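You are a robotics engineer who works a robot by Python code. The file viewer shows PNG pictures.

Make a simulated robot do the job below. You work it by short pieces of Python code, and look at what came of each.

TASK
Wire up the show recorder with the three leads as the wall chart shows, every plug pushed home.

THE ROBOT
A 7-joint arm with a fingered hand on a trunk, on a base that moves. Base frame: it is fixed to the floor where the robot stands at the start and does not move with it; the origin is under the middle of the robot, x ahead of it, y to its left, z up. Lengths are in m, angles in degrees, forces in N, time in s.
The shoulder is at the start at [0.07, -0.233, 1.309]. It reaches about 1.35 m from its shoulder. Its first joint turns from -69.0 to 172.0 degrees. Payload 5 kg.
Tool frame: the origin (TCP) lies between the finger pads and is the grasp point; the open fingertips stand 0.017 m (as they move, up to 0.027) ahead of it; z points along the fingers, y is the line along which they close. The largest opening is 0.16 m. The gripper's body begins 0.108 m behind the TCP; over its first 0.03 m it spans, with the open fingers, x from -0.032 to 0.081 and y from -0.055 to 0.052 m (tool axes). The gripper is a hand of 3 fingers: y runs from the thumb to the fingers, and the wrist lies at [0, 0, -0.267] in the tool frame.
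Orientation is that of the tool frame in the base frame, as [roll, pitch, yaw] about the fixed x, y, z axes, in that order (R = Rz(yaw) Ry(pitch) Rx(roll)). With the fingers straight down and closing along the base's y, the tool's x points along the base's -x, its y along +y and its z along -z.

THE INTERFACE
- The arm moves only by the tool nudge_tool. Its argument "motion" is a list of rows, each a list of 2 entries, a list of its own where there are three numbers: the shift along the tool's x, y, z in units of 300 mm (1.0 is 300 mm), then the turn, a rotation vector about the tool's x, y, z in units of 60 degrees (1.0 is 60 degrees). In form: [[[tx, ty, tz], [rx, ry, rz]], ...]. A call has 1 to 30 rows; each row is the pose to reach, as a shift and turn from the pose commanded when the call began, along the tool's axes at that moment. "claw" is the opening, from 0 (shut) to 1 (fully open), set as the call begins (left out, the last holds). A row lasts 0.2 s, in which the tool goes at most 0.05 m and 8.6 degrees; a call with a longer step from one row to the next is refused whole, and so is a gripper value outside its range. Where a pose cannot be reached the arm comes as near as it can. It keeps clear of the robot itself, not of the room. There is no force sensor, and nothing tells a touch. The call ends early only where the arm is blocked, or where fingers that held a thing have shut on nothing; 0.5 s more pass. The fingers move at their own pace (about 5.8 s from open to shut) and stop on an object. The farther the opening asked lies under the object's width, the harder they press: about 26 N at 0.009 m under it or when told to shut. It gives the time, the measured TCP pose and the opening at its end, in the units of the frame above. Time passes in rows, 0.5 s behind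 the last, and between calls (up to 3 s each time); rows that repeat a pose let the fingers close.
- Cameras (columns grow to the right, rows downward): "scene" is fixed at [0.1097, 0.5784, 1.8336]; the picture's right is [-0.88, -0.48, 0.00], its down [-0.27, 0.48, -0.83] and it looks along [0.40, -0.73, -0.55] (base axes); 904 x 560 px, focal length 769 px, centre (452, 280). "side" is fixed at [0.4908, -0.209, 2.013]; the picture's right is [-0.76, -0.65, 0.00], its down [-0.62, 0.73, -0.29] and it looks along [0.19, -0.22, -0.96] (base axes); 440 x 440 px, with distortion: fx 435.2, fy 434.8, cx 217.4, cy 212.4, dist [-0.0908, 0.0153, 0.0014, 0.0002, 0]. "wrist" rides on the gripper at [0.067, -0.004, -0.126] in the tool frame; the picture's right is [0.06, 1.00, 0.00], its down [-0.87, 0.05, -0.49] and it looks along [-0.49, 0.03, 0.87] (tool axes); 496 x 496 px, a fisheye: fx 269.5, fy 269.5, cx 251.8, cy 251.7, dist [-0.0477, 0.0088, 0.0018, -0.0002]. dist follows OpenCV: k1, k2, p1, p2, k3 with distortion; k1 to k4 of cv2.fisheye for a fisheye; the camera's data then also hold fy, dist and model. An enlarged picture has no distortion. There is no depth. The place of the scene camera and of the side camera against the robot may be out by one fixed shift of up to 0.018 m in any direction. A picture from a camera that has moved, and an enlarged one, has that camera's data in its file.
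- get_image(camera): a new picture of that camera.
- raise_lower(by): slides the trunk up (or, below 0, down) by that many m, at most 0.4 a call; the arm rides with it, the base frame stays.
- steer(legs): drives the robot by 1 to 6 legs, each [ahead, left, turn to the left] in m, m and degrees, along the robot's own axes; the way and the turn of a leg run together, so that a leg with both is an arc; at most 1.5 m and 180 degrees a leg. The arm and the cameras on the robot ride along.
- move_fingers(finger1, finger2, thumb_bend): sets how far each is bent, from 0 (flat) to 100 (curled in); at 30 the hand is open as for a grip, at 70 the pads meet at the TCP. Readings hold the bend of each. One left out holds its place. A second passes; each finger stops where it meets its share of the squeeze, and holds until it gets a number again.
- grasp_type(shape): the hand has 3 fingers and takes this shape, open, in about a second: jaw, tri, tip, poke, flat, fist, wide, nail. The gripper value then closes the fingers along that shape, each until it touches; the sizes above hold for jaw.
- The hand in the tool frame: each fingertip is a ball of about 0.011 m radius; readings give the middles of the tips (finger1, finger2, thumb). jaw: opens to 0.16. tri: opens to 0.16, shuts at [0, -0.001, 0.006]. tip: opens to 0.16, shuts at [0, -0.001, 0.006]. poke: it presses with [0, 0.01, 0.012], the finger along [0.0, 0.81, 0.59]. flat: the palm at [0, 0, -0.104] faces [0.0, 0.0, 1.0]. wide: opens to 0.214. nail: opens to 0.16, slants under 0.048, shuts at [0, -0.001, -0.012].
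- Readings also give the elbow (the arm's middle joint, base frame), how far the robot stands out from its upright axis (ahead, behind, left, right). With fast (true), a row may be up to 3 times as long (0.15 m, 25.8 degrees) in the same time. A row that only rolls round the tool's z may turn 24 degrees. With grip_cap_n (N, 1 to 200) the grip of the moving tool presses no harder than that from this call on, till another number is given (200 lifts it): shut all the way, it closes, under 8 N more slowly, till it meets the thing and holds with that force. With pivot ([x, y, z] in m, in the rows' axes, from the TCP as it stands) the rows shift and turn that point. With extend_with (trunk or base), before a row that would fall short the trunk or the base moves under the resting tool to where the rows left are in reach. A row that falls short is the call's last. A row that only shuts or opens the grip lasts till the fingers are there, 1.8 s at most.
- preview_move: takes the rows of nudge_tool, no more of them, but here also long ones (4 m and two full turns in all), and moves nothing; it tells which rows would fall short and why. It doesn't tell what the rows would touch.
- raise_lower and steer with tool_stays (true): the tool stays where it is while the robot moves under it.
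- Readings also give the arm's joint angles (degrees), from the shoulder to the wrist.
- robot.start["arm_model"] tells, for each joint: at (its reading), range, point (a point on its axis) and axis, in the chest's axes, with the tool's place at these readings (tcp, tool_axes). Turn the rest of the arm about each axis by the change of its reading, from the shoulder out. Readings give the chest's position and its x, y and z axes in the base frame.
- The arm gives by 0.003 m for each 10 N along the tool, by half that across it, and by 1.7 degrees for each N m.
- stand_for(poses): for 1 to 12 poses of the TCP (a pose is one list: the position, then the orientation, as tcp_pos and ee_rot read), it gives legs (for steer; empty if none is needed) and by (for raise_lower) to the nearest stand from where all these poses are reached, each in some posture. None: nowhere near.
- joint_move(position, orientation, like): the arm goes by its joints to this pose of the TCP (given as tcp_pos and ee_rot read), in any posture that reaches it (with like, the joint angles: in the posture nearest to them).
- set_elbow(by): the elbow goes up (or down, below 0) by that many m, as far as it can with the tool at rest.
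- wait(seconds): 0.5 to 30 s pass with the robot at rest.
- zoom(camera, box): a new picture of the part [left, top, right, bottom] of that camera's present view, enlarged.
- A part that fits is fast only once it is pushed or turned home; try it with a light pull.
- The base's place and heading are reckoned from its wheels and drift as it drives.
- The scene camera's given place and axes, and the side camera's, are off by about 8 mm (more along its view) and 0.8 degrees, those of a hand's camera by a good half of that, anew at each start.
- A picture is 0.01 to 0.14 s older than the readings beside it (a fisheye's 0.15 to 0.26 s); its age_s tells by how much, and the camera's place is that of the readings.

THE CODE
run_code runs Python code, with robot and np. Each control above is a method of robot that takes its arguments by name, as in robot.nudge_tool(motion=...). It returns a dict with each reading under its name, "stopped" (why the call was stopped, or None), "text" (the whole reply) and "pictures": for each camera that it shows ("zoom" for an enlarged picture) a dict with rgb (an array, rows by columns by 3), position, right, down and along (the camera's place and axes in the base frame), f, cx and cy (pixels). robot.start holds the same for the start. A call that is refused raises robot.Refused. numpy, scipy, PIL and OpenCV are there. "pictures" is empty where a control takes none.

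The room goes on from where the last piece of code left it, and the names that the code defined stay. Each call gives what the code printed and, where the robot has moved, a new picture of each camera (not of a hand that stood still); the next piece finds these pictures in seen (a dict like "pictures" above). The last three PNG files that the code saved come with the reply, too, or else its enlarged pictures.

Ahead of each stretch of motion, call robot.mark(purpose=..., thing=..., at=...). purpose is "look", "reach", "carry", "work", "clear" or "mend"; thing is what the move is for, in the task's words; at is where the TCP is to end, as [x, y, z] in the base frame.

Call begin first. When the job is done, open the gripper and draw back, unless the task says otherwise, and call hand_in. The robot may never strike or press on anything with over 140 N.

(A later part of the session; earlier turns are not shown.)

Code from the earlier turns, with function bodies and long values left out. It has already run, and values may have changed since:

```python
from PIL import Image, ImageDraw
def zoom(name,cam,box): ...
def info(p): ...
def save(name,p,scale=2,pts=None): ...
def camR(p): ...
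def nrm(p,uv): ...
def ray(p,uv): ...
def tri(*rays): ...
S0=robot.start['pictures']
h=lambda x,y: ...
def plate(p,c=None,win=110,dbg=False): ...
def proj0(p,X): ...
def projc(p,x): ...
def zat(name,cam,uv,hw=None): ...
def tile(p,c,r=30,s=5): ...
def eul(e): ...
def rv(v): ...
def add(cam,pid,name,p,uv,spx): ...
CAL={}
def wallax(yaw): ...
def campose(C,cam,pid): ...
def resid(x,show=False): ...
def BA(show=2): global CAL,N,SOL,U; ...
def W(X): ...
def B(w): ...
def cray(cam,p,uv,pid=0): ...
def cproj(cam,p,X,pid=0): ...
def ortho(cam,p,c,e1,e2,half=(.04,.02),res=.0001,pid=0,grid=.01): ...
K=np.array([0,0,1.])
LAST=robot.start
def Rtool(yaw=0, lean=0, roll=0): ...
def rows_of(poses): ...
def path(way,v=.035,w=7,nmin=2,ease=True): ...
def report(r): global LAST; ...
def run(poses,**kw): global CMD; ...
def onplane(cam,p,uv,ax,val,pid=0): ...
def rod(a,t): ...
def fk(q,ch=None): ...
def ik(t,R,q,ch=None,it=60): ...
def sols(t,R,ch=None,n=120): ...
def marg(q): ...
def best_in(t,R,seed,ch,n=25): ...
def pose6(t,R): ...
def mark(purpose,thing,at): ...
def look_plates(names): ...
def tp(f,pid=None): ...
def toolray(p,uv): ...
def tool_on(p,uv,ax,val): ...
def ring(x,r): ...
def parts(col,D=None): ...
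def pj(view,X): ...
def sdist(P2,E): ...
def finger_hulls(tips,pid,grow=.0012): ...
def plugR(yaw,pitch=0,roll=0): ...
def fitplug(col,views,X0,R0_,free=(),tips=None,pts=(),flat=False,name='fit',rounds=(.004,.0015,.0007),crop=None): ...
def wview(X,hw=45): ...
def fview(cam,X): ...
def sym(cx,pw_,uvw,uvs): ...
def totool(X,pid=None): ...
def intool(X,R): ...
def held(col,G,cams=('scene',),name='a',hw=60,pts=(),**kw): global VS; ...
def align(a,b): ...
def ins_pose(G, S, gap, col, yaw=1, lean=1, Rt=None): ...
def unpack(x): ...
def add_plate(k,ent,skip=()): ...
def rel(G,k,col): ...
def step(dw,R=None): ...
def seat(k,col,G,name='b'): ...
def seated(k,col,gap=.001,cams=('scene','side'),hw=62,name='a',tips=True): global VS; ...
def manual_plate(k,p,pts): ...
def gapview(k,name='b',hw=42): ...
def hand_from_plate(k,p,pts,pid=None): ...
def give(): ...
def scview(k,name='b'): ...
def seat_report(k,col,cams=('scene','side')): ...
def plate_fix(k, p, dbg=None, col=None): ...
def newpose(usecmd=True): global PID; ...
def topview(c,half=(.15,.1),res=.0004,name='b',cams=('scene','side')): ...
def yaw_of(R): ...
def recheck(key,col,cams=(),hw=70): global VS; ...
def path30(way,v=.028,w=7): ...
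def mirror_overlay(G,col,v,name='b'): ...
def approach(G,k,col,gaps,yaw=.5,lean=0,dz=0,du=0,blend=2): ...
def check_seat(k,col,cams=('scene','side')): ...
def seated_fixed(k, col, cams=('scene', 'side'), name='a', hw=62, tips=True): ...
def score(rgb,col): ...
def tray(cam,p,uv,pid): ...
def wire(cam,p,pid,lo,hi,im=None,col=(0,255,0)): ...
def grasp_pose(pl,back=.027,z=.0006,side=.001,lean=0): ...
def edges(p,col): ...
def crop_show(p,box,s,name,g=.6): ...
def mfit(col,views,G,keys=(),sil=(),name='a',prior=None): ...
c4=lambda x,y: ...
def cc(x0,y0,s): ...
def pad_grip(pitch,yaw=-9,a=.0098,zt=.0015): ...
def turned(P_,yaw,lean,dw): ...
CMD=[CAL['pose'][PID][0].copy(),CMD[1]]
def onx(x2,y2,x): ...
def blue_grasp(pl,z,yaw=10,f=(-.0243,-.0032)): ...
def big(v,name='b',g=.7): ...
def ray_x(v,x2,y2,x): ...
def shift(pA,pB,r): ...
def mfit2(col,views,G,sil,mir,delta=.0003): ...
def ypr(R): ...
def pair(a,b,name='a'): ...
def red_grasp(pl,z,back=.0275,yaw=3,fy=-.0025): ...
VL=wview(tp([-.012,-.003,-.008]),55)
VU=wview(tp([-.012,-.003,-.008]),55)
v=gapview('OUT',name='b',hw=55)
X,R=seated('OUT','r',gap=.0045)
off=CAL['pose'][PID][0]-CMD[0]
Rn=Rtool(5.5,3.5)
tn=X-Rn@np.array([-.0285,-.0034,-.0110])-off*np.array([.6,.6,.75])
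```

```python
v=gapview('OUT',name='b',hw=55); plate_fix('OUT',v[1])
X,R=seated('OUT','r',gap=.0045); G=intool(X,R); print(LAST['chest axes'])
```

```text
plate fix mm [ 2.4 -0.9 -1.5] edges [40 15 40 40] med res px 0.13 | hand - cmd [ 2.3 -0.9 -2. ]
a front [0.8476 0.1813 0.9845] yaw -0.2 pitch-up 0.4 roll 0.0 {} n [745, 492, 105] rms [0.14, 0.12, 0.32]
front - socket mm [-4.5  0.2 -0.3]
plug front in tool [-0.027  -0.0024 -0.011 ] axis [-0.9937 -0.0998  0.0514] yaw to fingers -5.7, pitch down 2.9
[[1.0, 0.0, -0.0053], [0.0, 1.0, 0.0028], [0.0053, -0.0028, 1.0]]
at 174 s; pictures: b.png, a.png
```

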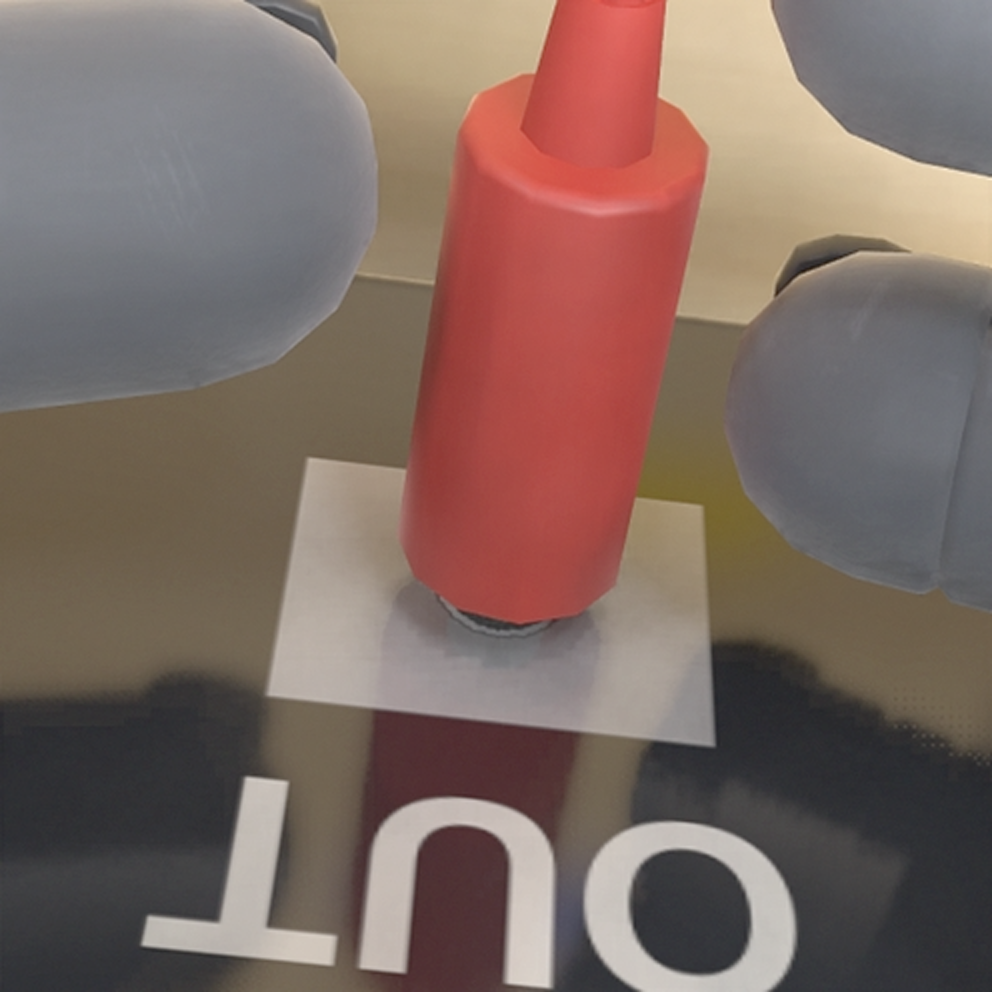

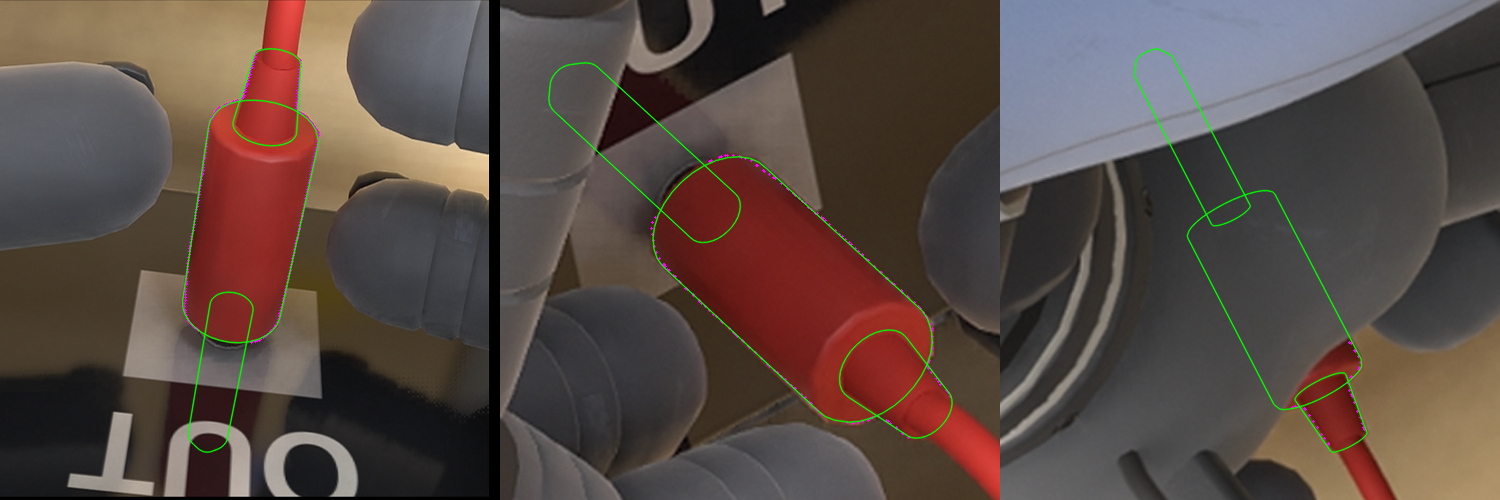

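```python
run([step([-1.5,.8,0])])
run([tuple(CMD)],claw=0,grip_cap_n=30); newpose(); give()
v=gapview('OUT',name='b',hw=55); plate_fix('OUT',v[1])
X,R=seated('OUT','r',gap=.0045); G=intool(X,R); print(LAST['chest axes'])
```

```text
t 174.8 stopped None | tcp(n,u,z) [0.8169 0.1835 0.9727] err mm [-0.6  0.7 -1.3] rot err [ 0.1   0.3  -0.06]
  gap 0.0216 bend [70.0, 70.0, 56.0] tips [[0.015, 0.0211, -0.0115], [-0.015, 0.0208, -0.0109], [0.0002, -0.0229, -0.0127]] q [87.3, 22.0, -107.5, 85.3, -70.6, -4.5, 75.4]
t 177.3 stopped None | tcp(n,u,z) [0.8169 0.1834 0.9725] err mm [-0.5  0.6 -1.5] rot err [-0.    0.3  -0.06]
  gap 0.0055 bend [75.0, 74.0, 58.0] tips [[0.0148, 0.0104, -0.0113], [-0.0144, 0.0133, -0.0111], [0.0004, -0.0165, -0.0125]] q [87.3, 22.0, -107.5, 85.2, -70.6, -4.5, 75.4]
cmd - fk (mm) [ 4.4 -1.  -1.8] chest [ 0.0102 -0.0008  1.5101]
plate fix mm [ 0.9 -0.8 -1.6] edges [33 13 40 30] med res px 0.04 | hand - cmd [ 0.7 -0.6 -2. ]
a front [0.8477 0.181  0.9846] yaw 0.4 pitch-up -0.6 roll 0.0 {} n [374, 183, 49] rms [0.21, 0.16, 0.41]
front - socket mm [-4.4 -0.2 -0.2]
plug front in tool [-0.03   -0.004  -0.0109] axis [-0.9937 -0.0892  0.0679] yaw to fingers -5.1, pitch down 3.9
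[[1.0, 0.0, -0.0053], [0.0, 1.0, 0.0028], [0.0053, -0.0028, 1.0]]
at 177 s; pictures: scene, wrist, side, b.png, a.png
```

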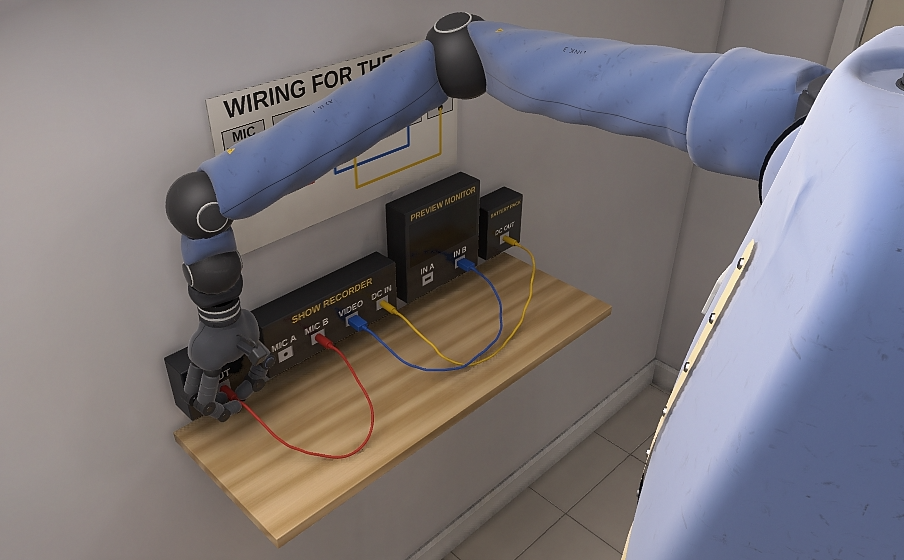

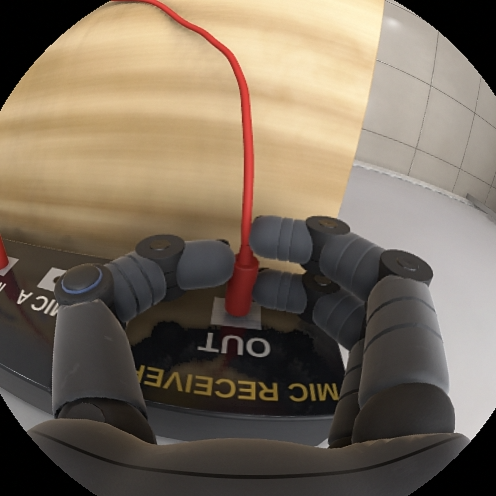

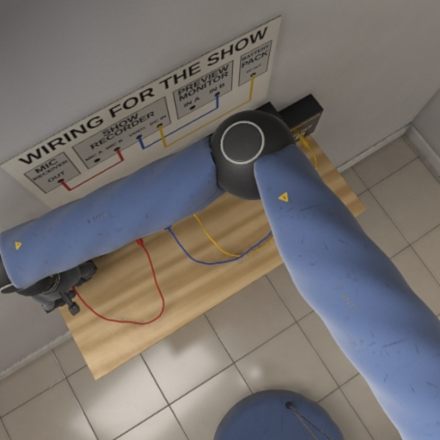

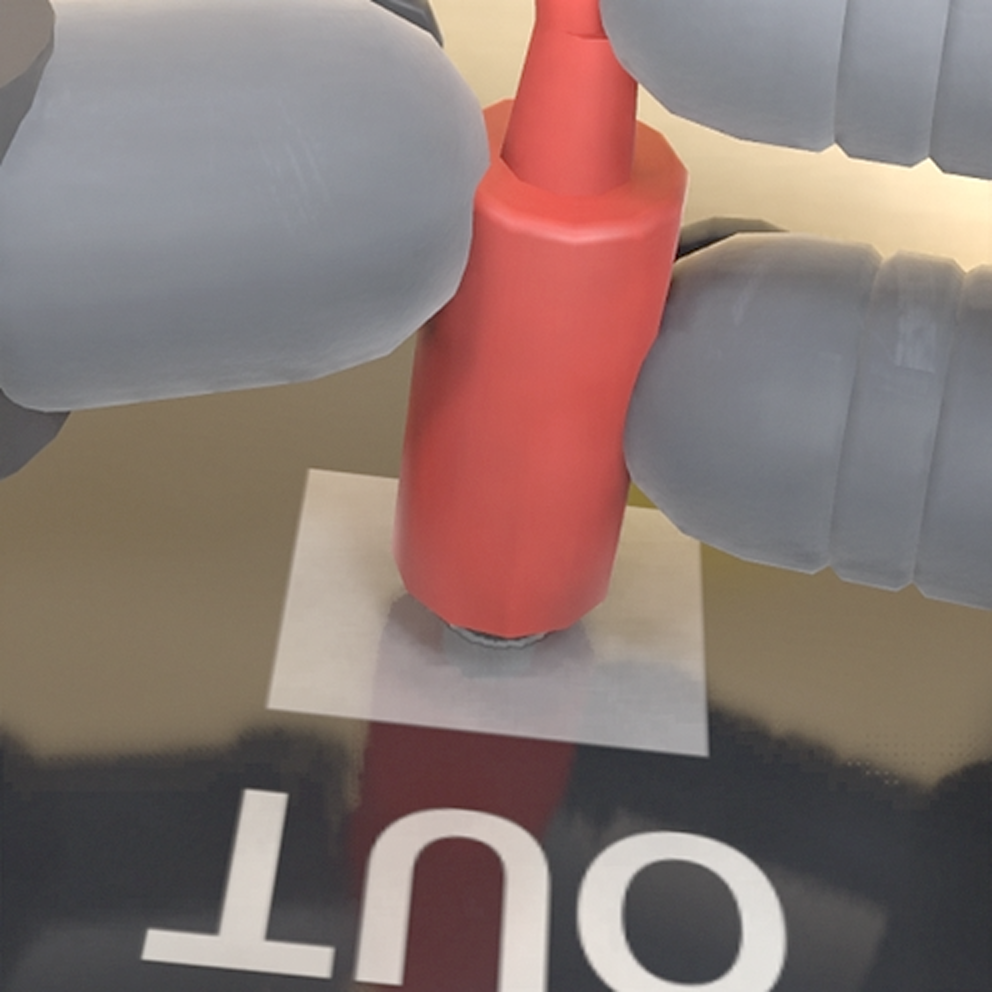

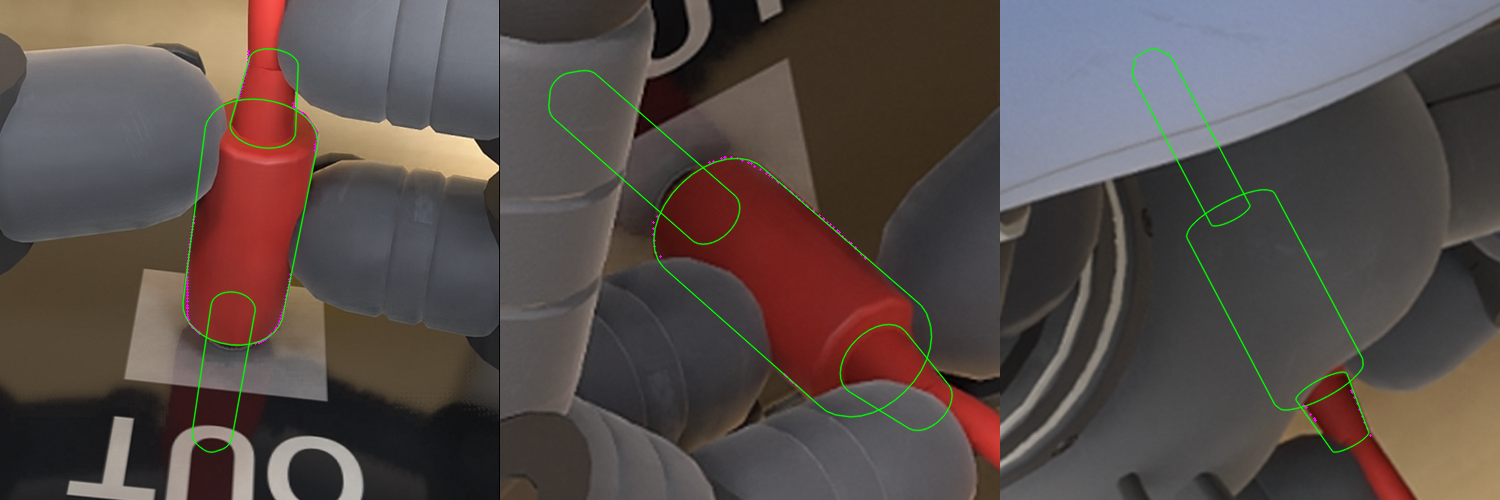

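```python
ps=[step([d,u,0]) for d,u in((2,.3),(4,.5),(5.5,.5),(7,.5),(8.5,.5),(10,.5))]
mark('work','red lead plug into MIC RECEIVER OUT',ps[-1][0])
run(ps); newpose(False); give()
v=gapview('OUT',name='b',hw=55); plate_fix('OUT',v[1])
_=seated_fixed('OUT','r',name='c')
X,R=seated('OUT','r',gap=.001); G=intool(X,R); print(LAST['chest axes'])
```

```text
t 178.8 stopped None | tcp(n,u,z) [0.823  0.1833 0.972 ] err mm [-4.4 -0.1 -2. ] rot err [ 0.1   0.2  -0.06]
  gap 0.0051 bend [75.0, 74.0, 58.0] tips [[0.0148, 0.0104, -0.0113], [-0.0144, 0.0133, -0.0111], [0.0004, -0.0165, -0.0125]] q [87.2, 21.8, -107.5, 84.2, -70.6, -4.2, 74.5]
cmd - fk (mm) [ 8.8 -0.4 -0.6] chest [ 0.0068 -0.002   1.5099]
plate fix mm [ 0.2 -0.6 -0.1] edges [14  9 40 31] med res px 0.07 | hand - cmd [-4.1 -0.7 -2. ]
   OUT wrist gap mm -0.6 contrast 179
   OUT scene gap mm -0.8 contrast 68
   OUT side gap mm -2.0 contrast 27
a front [0.8523 0.1811 0.9842] yaw -0.1 pitch-up -1.5 roll -0.0 {} n [339, 174, 46] rms [0.3, 0.24, 0.37]
front - socket mm [ 0.3 -0.1 -0.6]
plug front in tool [-0.0295 -0.0043 -0.0105] axis [-0.9915 -0.0981  0.0849] yaw to fingers -5.6, pitch down 4.9
[[1.0, 0.0002, -0.0041], [-0.0001, 1.0, 0.0025], [0.0041, -0.0025, 1.0]]
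at 179 s; pictures: scene, wrist, side, b.png, c.png, a.png
```

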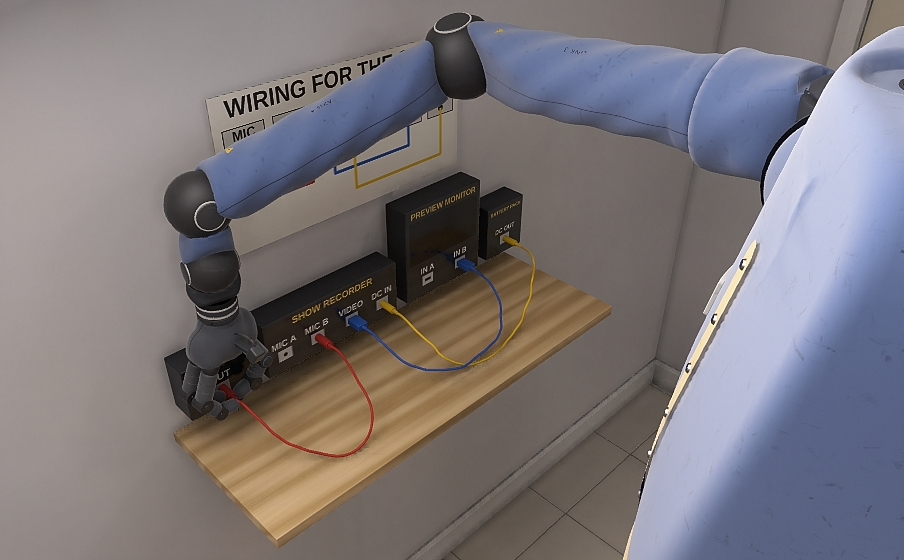

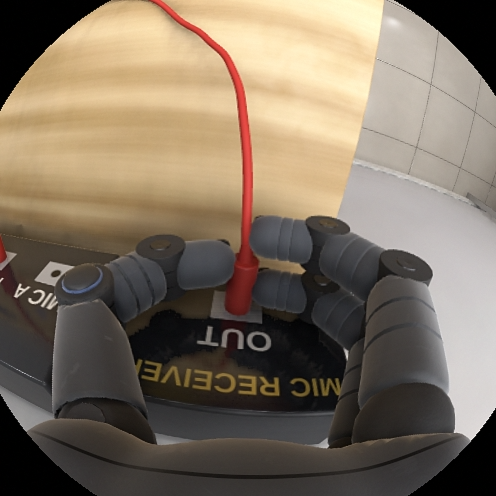

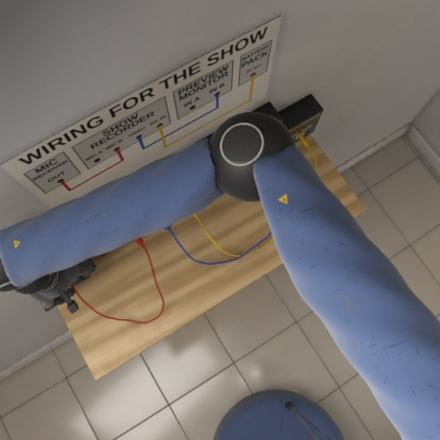

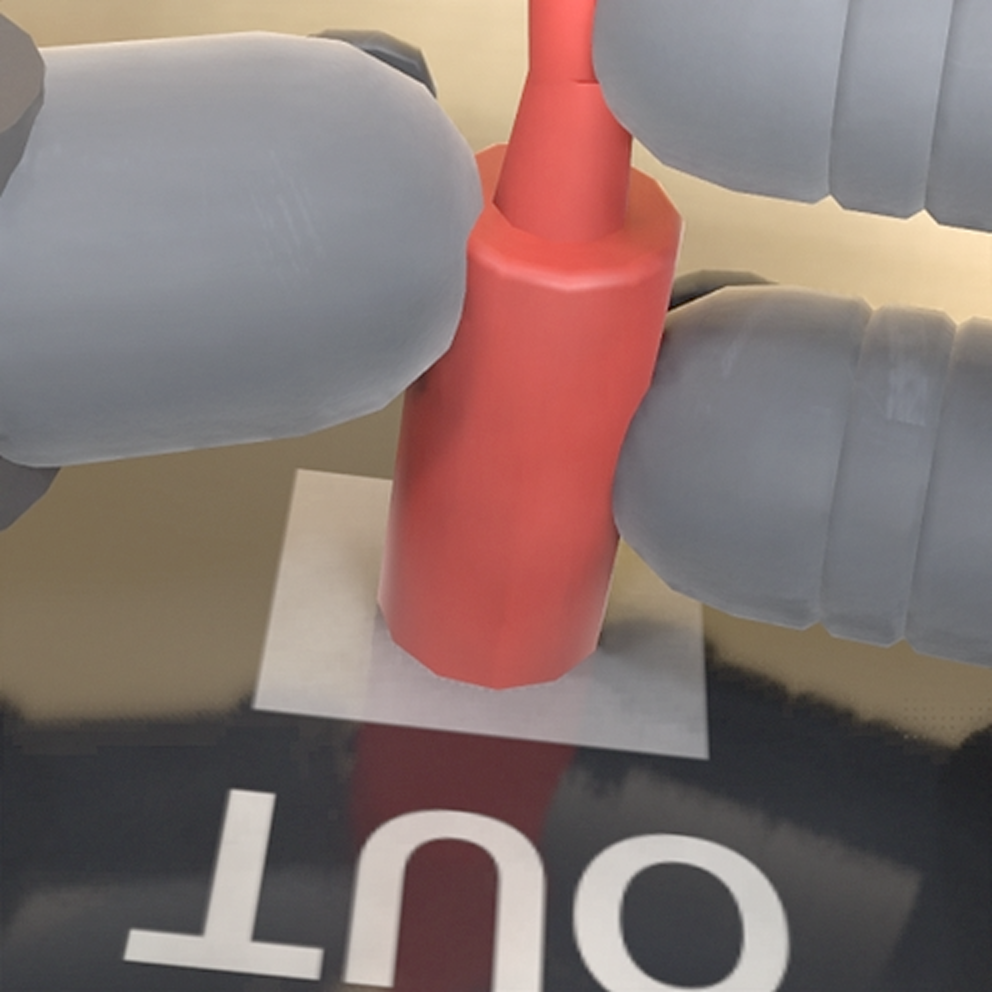

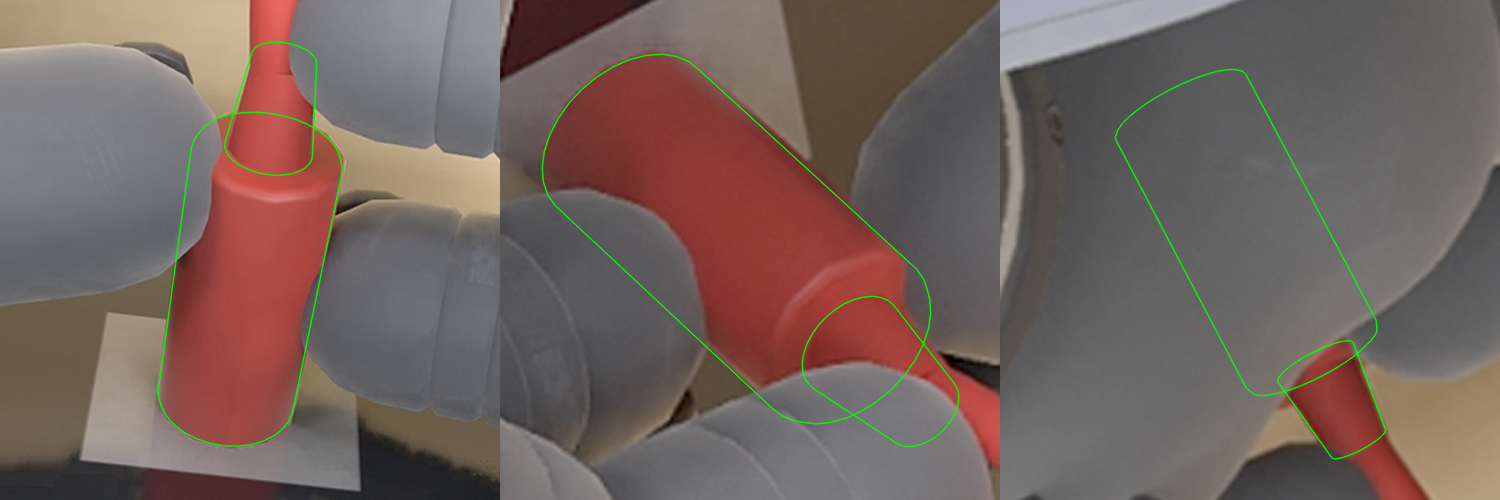

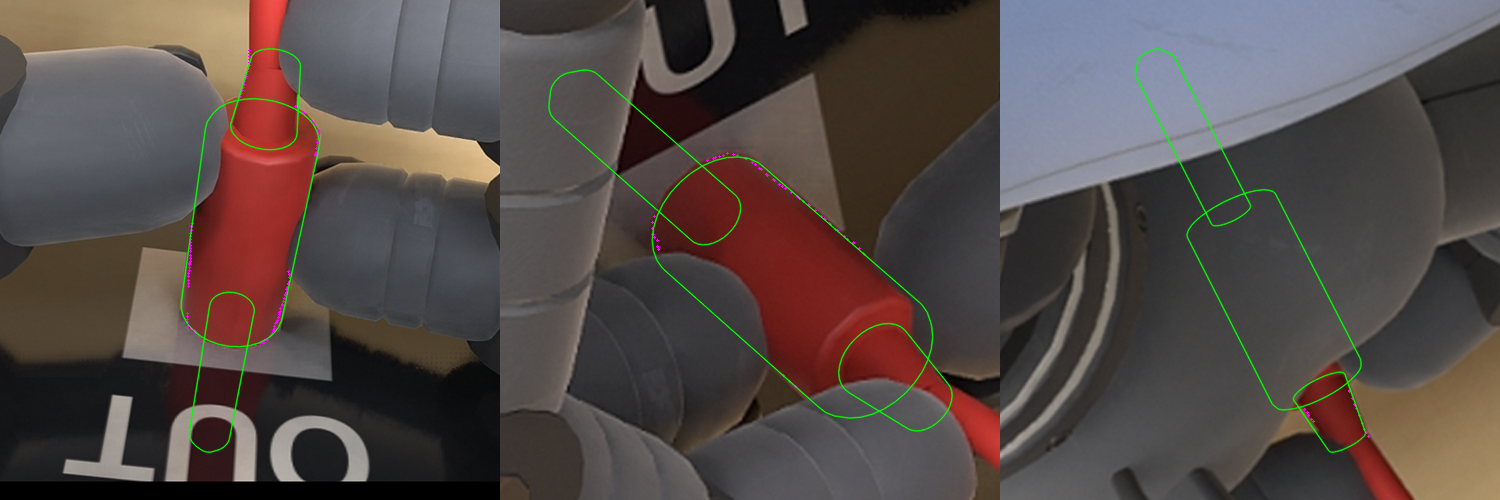

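```python
ps=[step([-3,0,0]),step([-5.5,0,0]),step([-7.2,0,0])]
mark('work','red lead plug in MIC RECEIVER OUT',ps[-1][0])
run(ps); newpose(); give()
v=gapview('OUT',name='b',hw=55); plate_fix('OUT',v[1])
_=seated_fixed('OUT','r',name='c')
w0=W(CMD[0])
way=[(B(w0+[0,0,.032]),CMD[1]),(B(np.array([.775,.17,1.07])),CMD[1]),(B(np.array([.66,.13,1.17])),Rtool(5,0))]
print(robot.preview_move(motion=rows_of(path30(way)))['text'])
for k in ('OUT','MICB','VIDEO','DCIN','INB','DCOUT'): print(k,cproj('scene',S0['scene'],CAL['pts'][k]),cproj('side',S0['side'],CAL['pts'][k]))
for e in ([.66,.13,1.17],[.62,.15,1.10],[.58,.12,1.10],[.70,.22,1.12],[.74,.20,1.13]):
    print(e,[cproj('scene',S0['scene'],B(np.array(e))+K*z).round() for z in (0,.1,.37)])
```

```text
t 179.7 stopped None | tcp(n,u,z) [0.8224 0.1827 0.9731] err mm [ 2.1 -0.6 -0.9] rot err [0.   0.2  0.04]
  gap 0.0049 bend [75.0, 74.0, 58.0] tips [[0.0148, 0.0104, -0.0113], [-0.0144, 0.0133, -0.0111], [0.0004, -0.0165, -0.0125]] q [87.3, 21.9, -107.3, 84.8, -70.8, -4.4, 75.0]
cmd - fk (mm) [ 4.7 -1.3 -3.4] chest [ 0.0096 -0.0009  1.5093]
plate fix mm [ 2.1 -0.6 -1.7] edges [14  9 40 30] med res px 0.06 | hand - cmd [ 2.6 -0.8 -1.9]
   OUT wrist gap mm -0.6 contrast 175
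   OUT scene gap mm -0.8 contrast 62
   OUT side gap mm -1.8 contrast 17
every row is in reach
fingertips at the last pose, as now bent (base frame): [[0.656, -0.061, 1.181], [0.686, -0.065, 1.181], [0.665, -0.091, 1.182]]
OUT [222.2866 387.7012] [ 65.3223 273.4735]
MICB [317.9554 336.9021] [134.5467 232.5541]
VIDEO [351.9634 318.8443] [161.6715 216.5817]
DCIN [382.2343 302.7707] [186.9657 201.7178]
INB [459.956  261.5014] [256.8961 160.7781]
DCOUT [504.4281 237.8871] [300.0614 135.6206]
[0.66, 0.13, 1.17] [array([309., 336.]), array([301., 274.]), array([277.,  69.])]
[0.62, 0.15, 1.1] [array([319., 395.]), array([312., 337.]), array([290., 144.])]
[0.58, 0.12, 1.1] [array([355., 399.]), array([350., 341.]), array([334., 147.])]
[0.7, 0.22, 1.12] [array([241., 380.]), array([230., 321.]), array([192., 124.])]
[0.74, 0.2, 1.13] [array([237., 354.]), array([226., 296.]), array([189., 101.])]
at 180 s; pictures: scene, wrist, side, b.png, c.png
```

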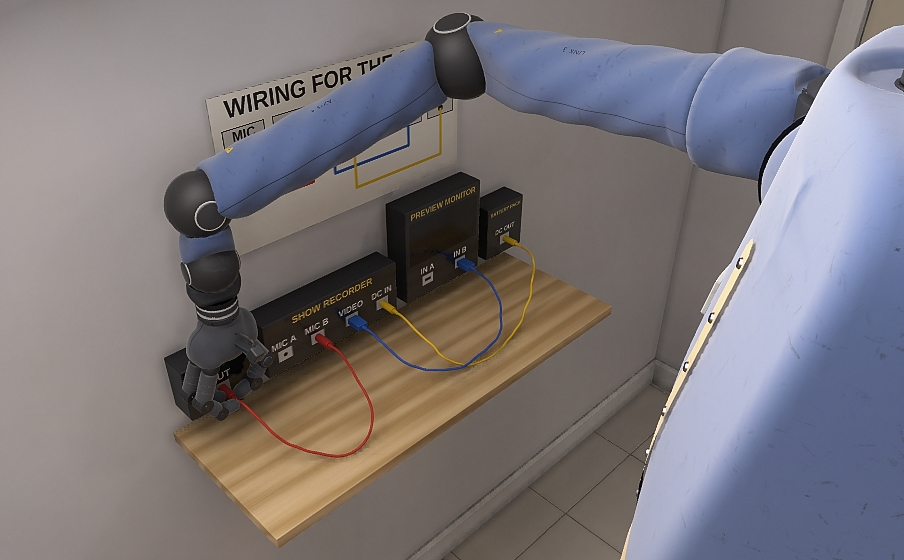

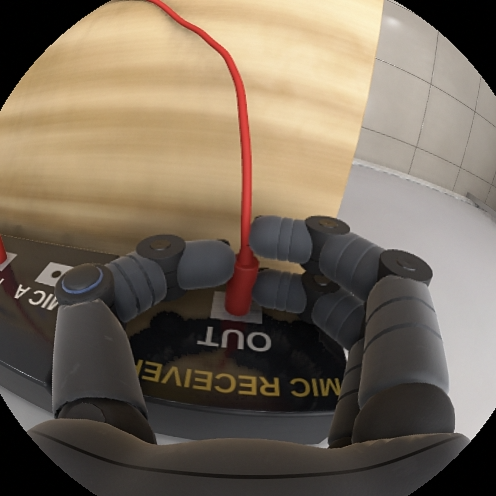

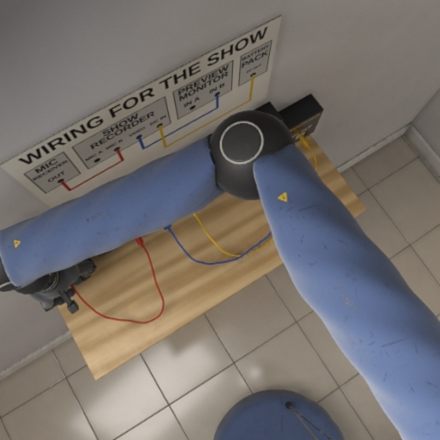

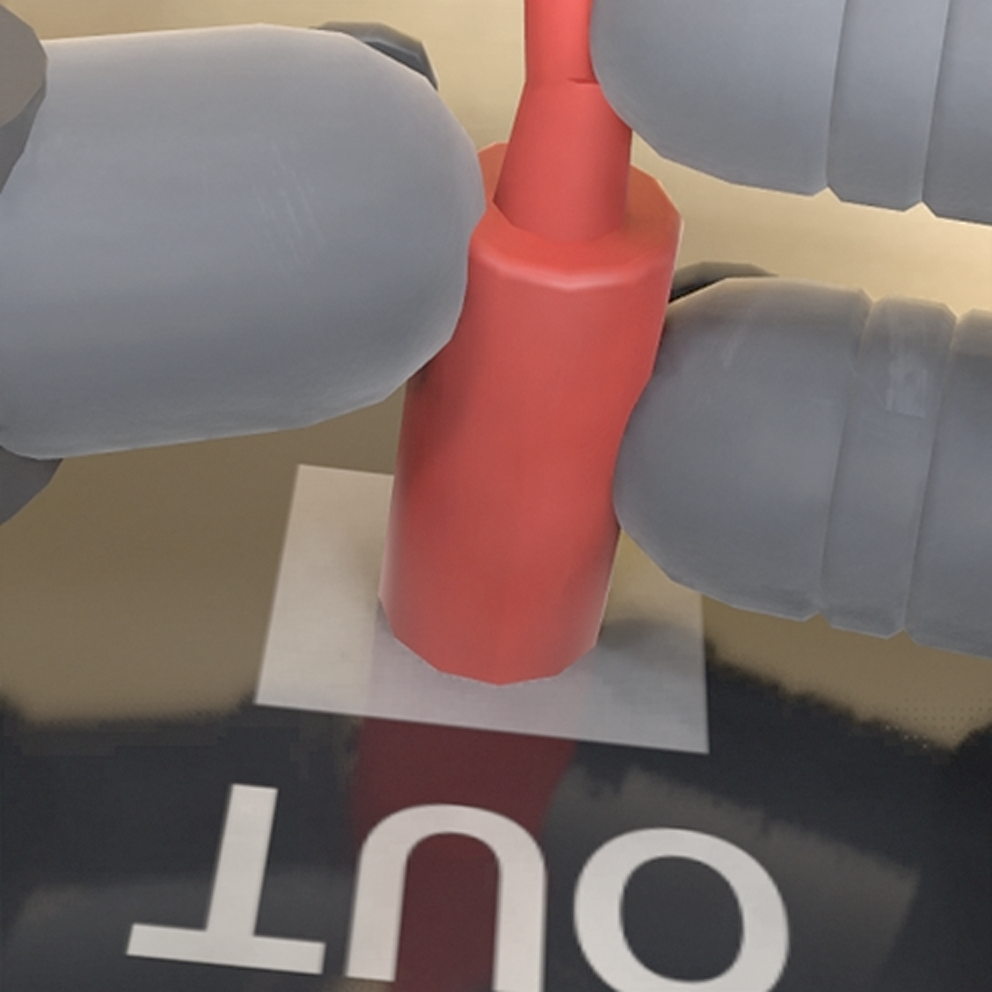

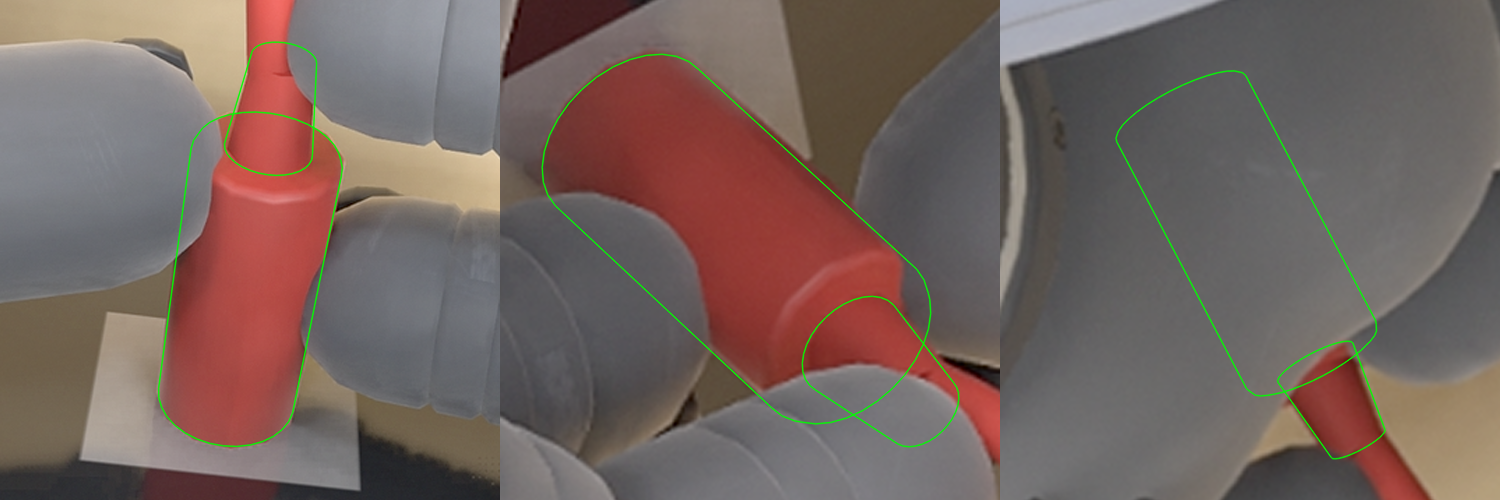

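```python
way=[(B(w0+[0,0,.034]),CMD[1]),(B(np.array([.785,.178,1.08])),CMD[1]),(B(np.array([.69,.16,1.21])),Rtool(5,0))]
mark('clear','red lead plug in MIC RECEIVER OUT',way[-1][0])
run([step([1.5,0,0]),step([1.5,0,0]),step([.5,0,4])],claw=.16)
run(path30(way),claw=.19); newpose()
T=[]
for k,col in (('OUT','r'),('MICB','r'),('VIDEO','b'),('DCIN','y'),('INB','b'),('DCOUT','y')):
    T.append(seated_fixed(k,col,cams=('scene',),hw=0,tips=False,name='tmp')[0])
Image.fromarray(np.vstack([np.hstack(T[:3]),np.hstack(T[3:])])).save('a.png')
p=robot.zoom(camera='scene',box=[150,160,620,480])['pictures']['zoom']; save('b',p,2)
```

```text
t 180.7 stopped None | tcp(n,u,z) [0.8209 0.1832 0.9775] err mm [ 0.2 -0.1 -0.5] rot err [-0.    0.3  -0.06]
  gap 0.0249 bend [69.0, 69.0, 54.0] tips [[0.0146, 0.0243, -0.0122], [-0.0154, 0.023, -0.0127], [0.0, -0.0246, -0.0133]] q [87.5, 22.0, -107.1, 84.9, -71.0, -4.3, 75.1]
t 183.6 stopped None | tcp(n,u,z) [0.6901 0.1597 1.2094] err mm [ 0.1 -0.3 -0.6] rot err [-0.2   0.1   0.04]
  gap 0.029 bend [68.0, 67.0, 53.0] tips [[0.0154, 0.025, -0.0118], [-0.0151, 0.0261, -0.0123], [0.0001, -0.0269, -0.0132]] q [112.1, 25.1, -112.3, 110.0, -71.5, 14.3, 95.7]
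   OUT scene gap mm -1.1 contrast 151
   MICB scene gap mm -0.6 contrast 73
   VIDEO scene gap mm 0.0 contrast 158
   DCIN scene gap mm -0.1 contrast 88
   INB scene gap mm -0.1 contrast 86
   DCOUT scene gap mm -0.2 contrast 72
at 184 s; pictures: scene, wrist, side, tmp.png, a.png, b.png
```

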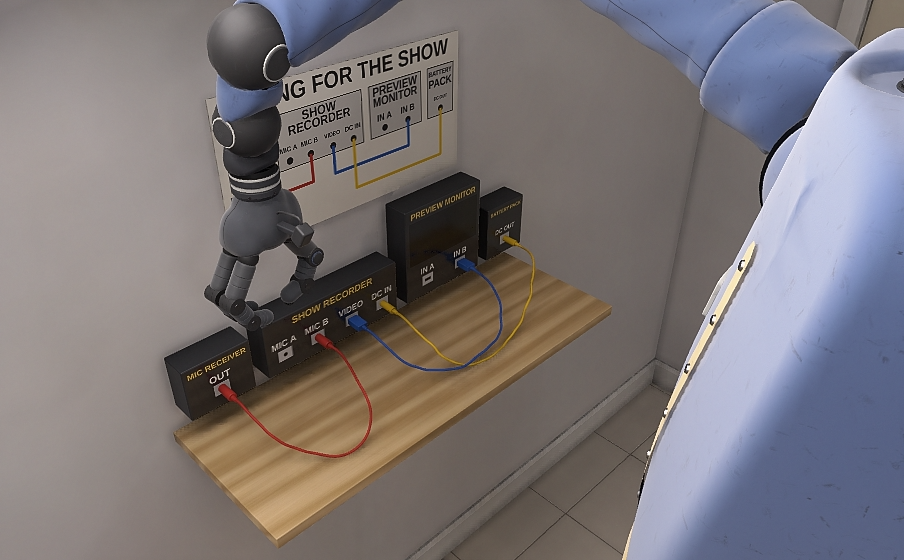

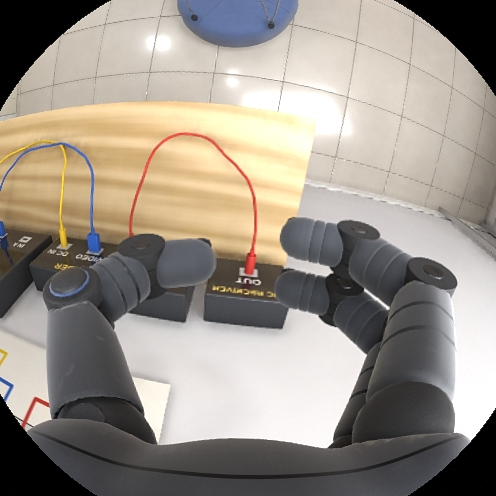

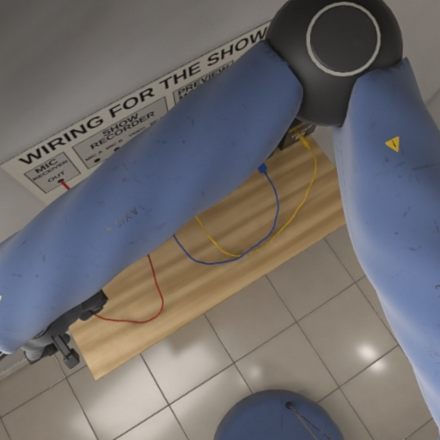

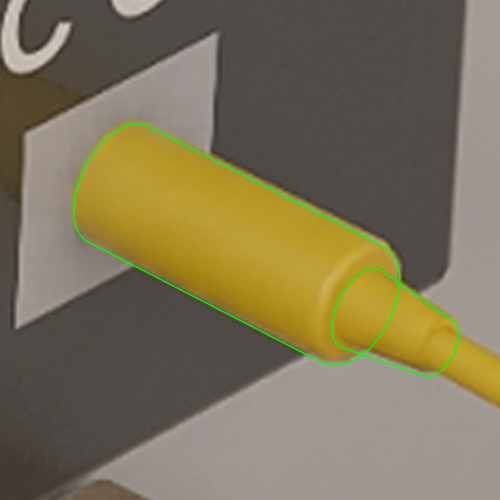

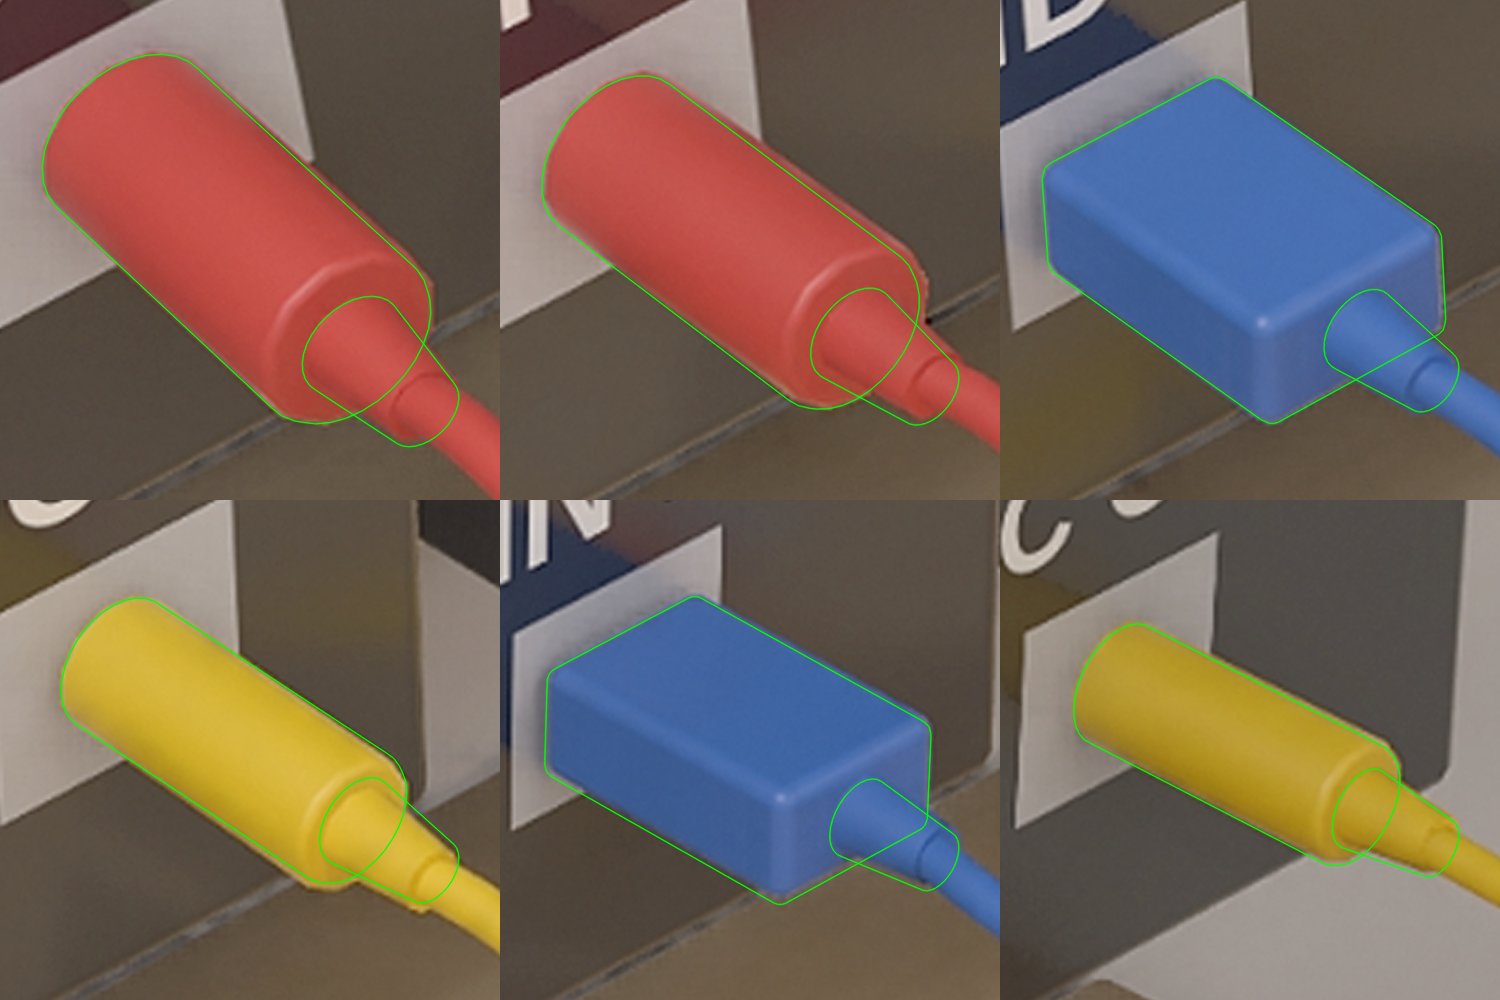

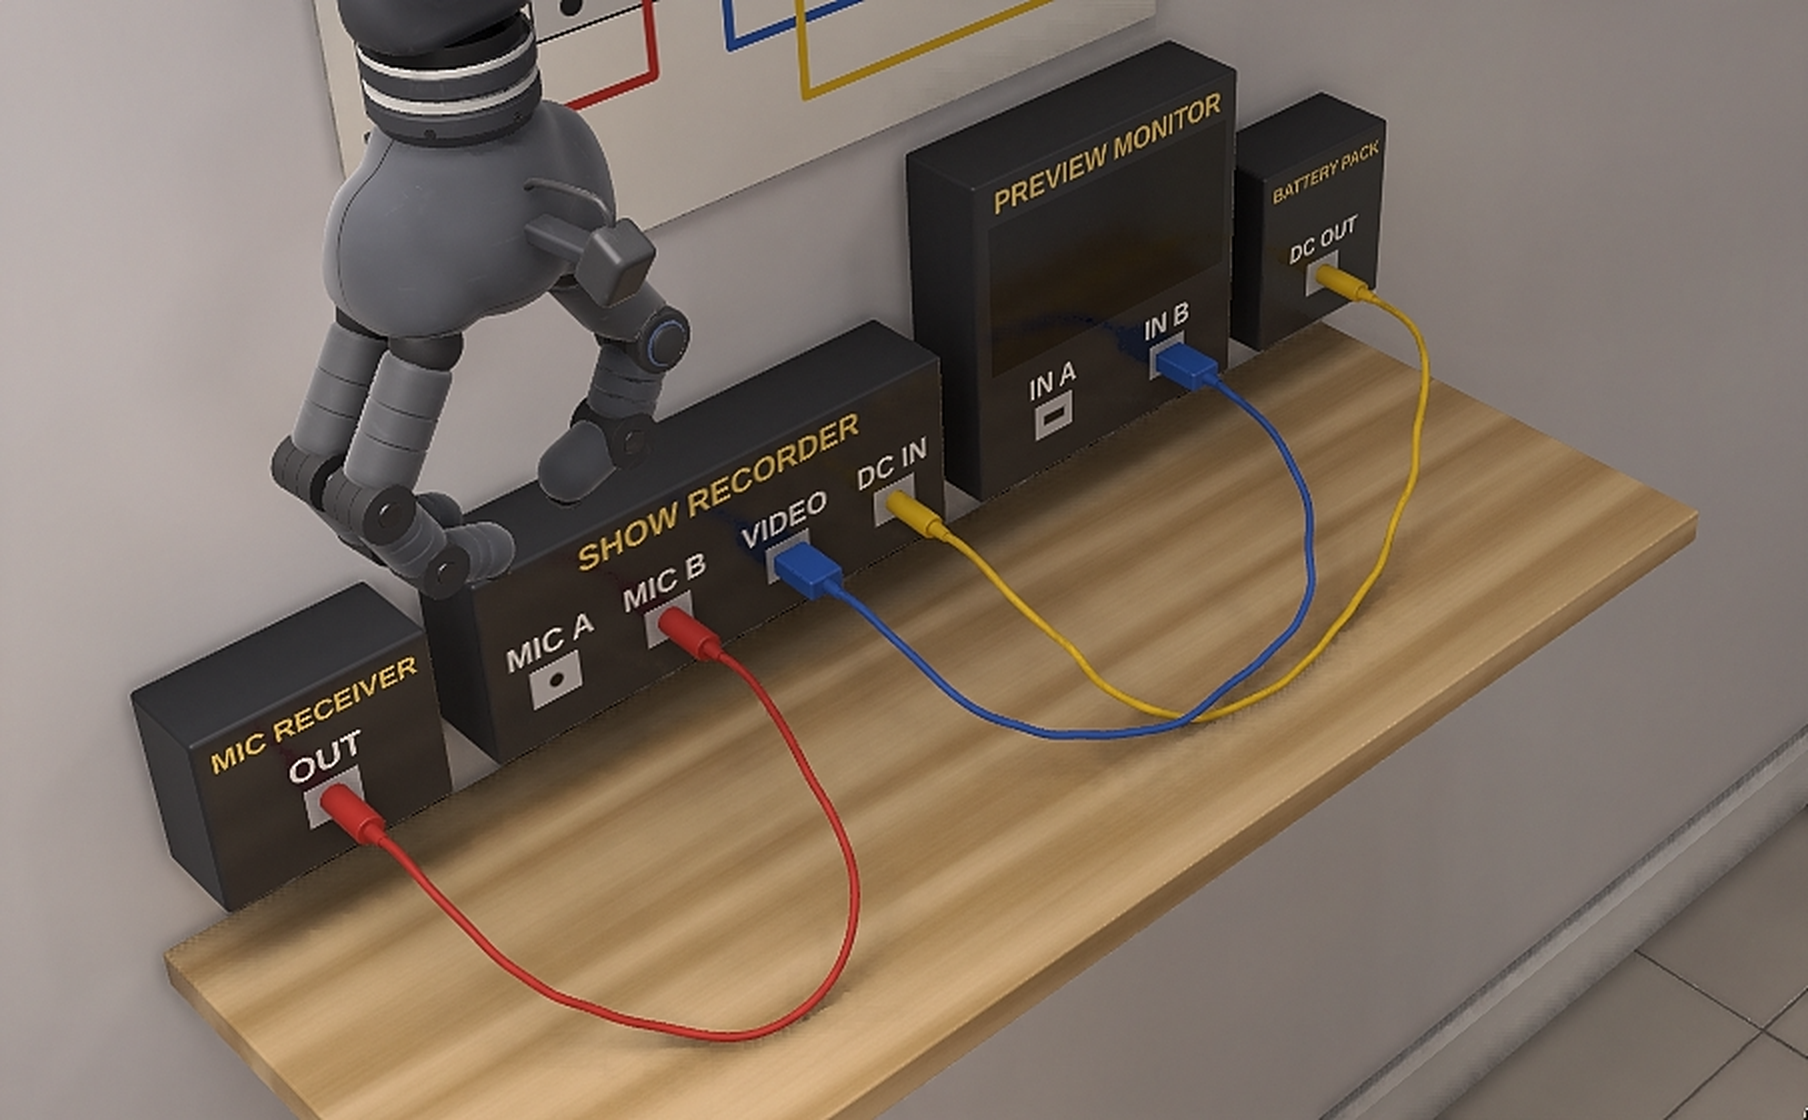

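Request:
hand_in()

```text
Handed in.
```

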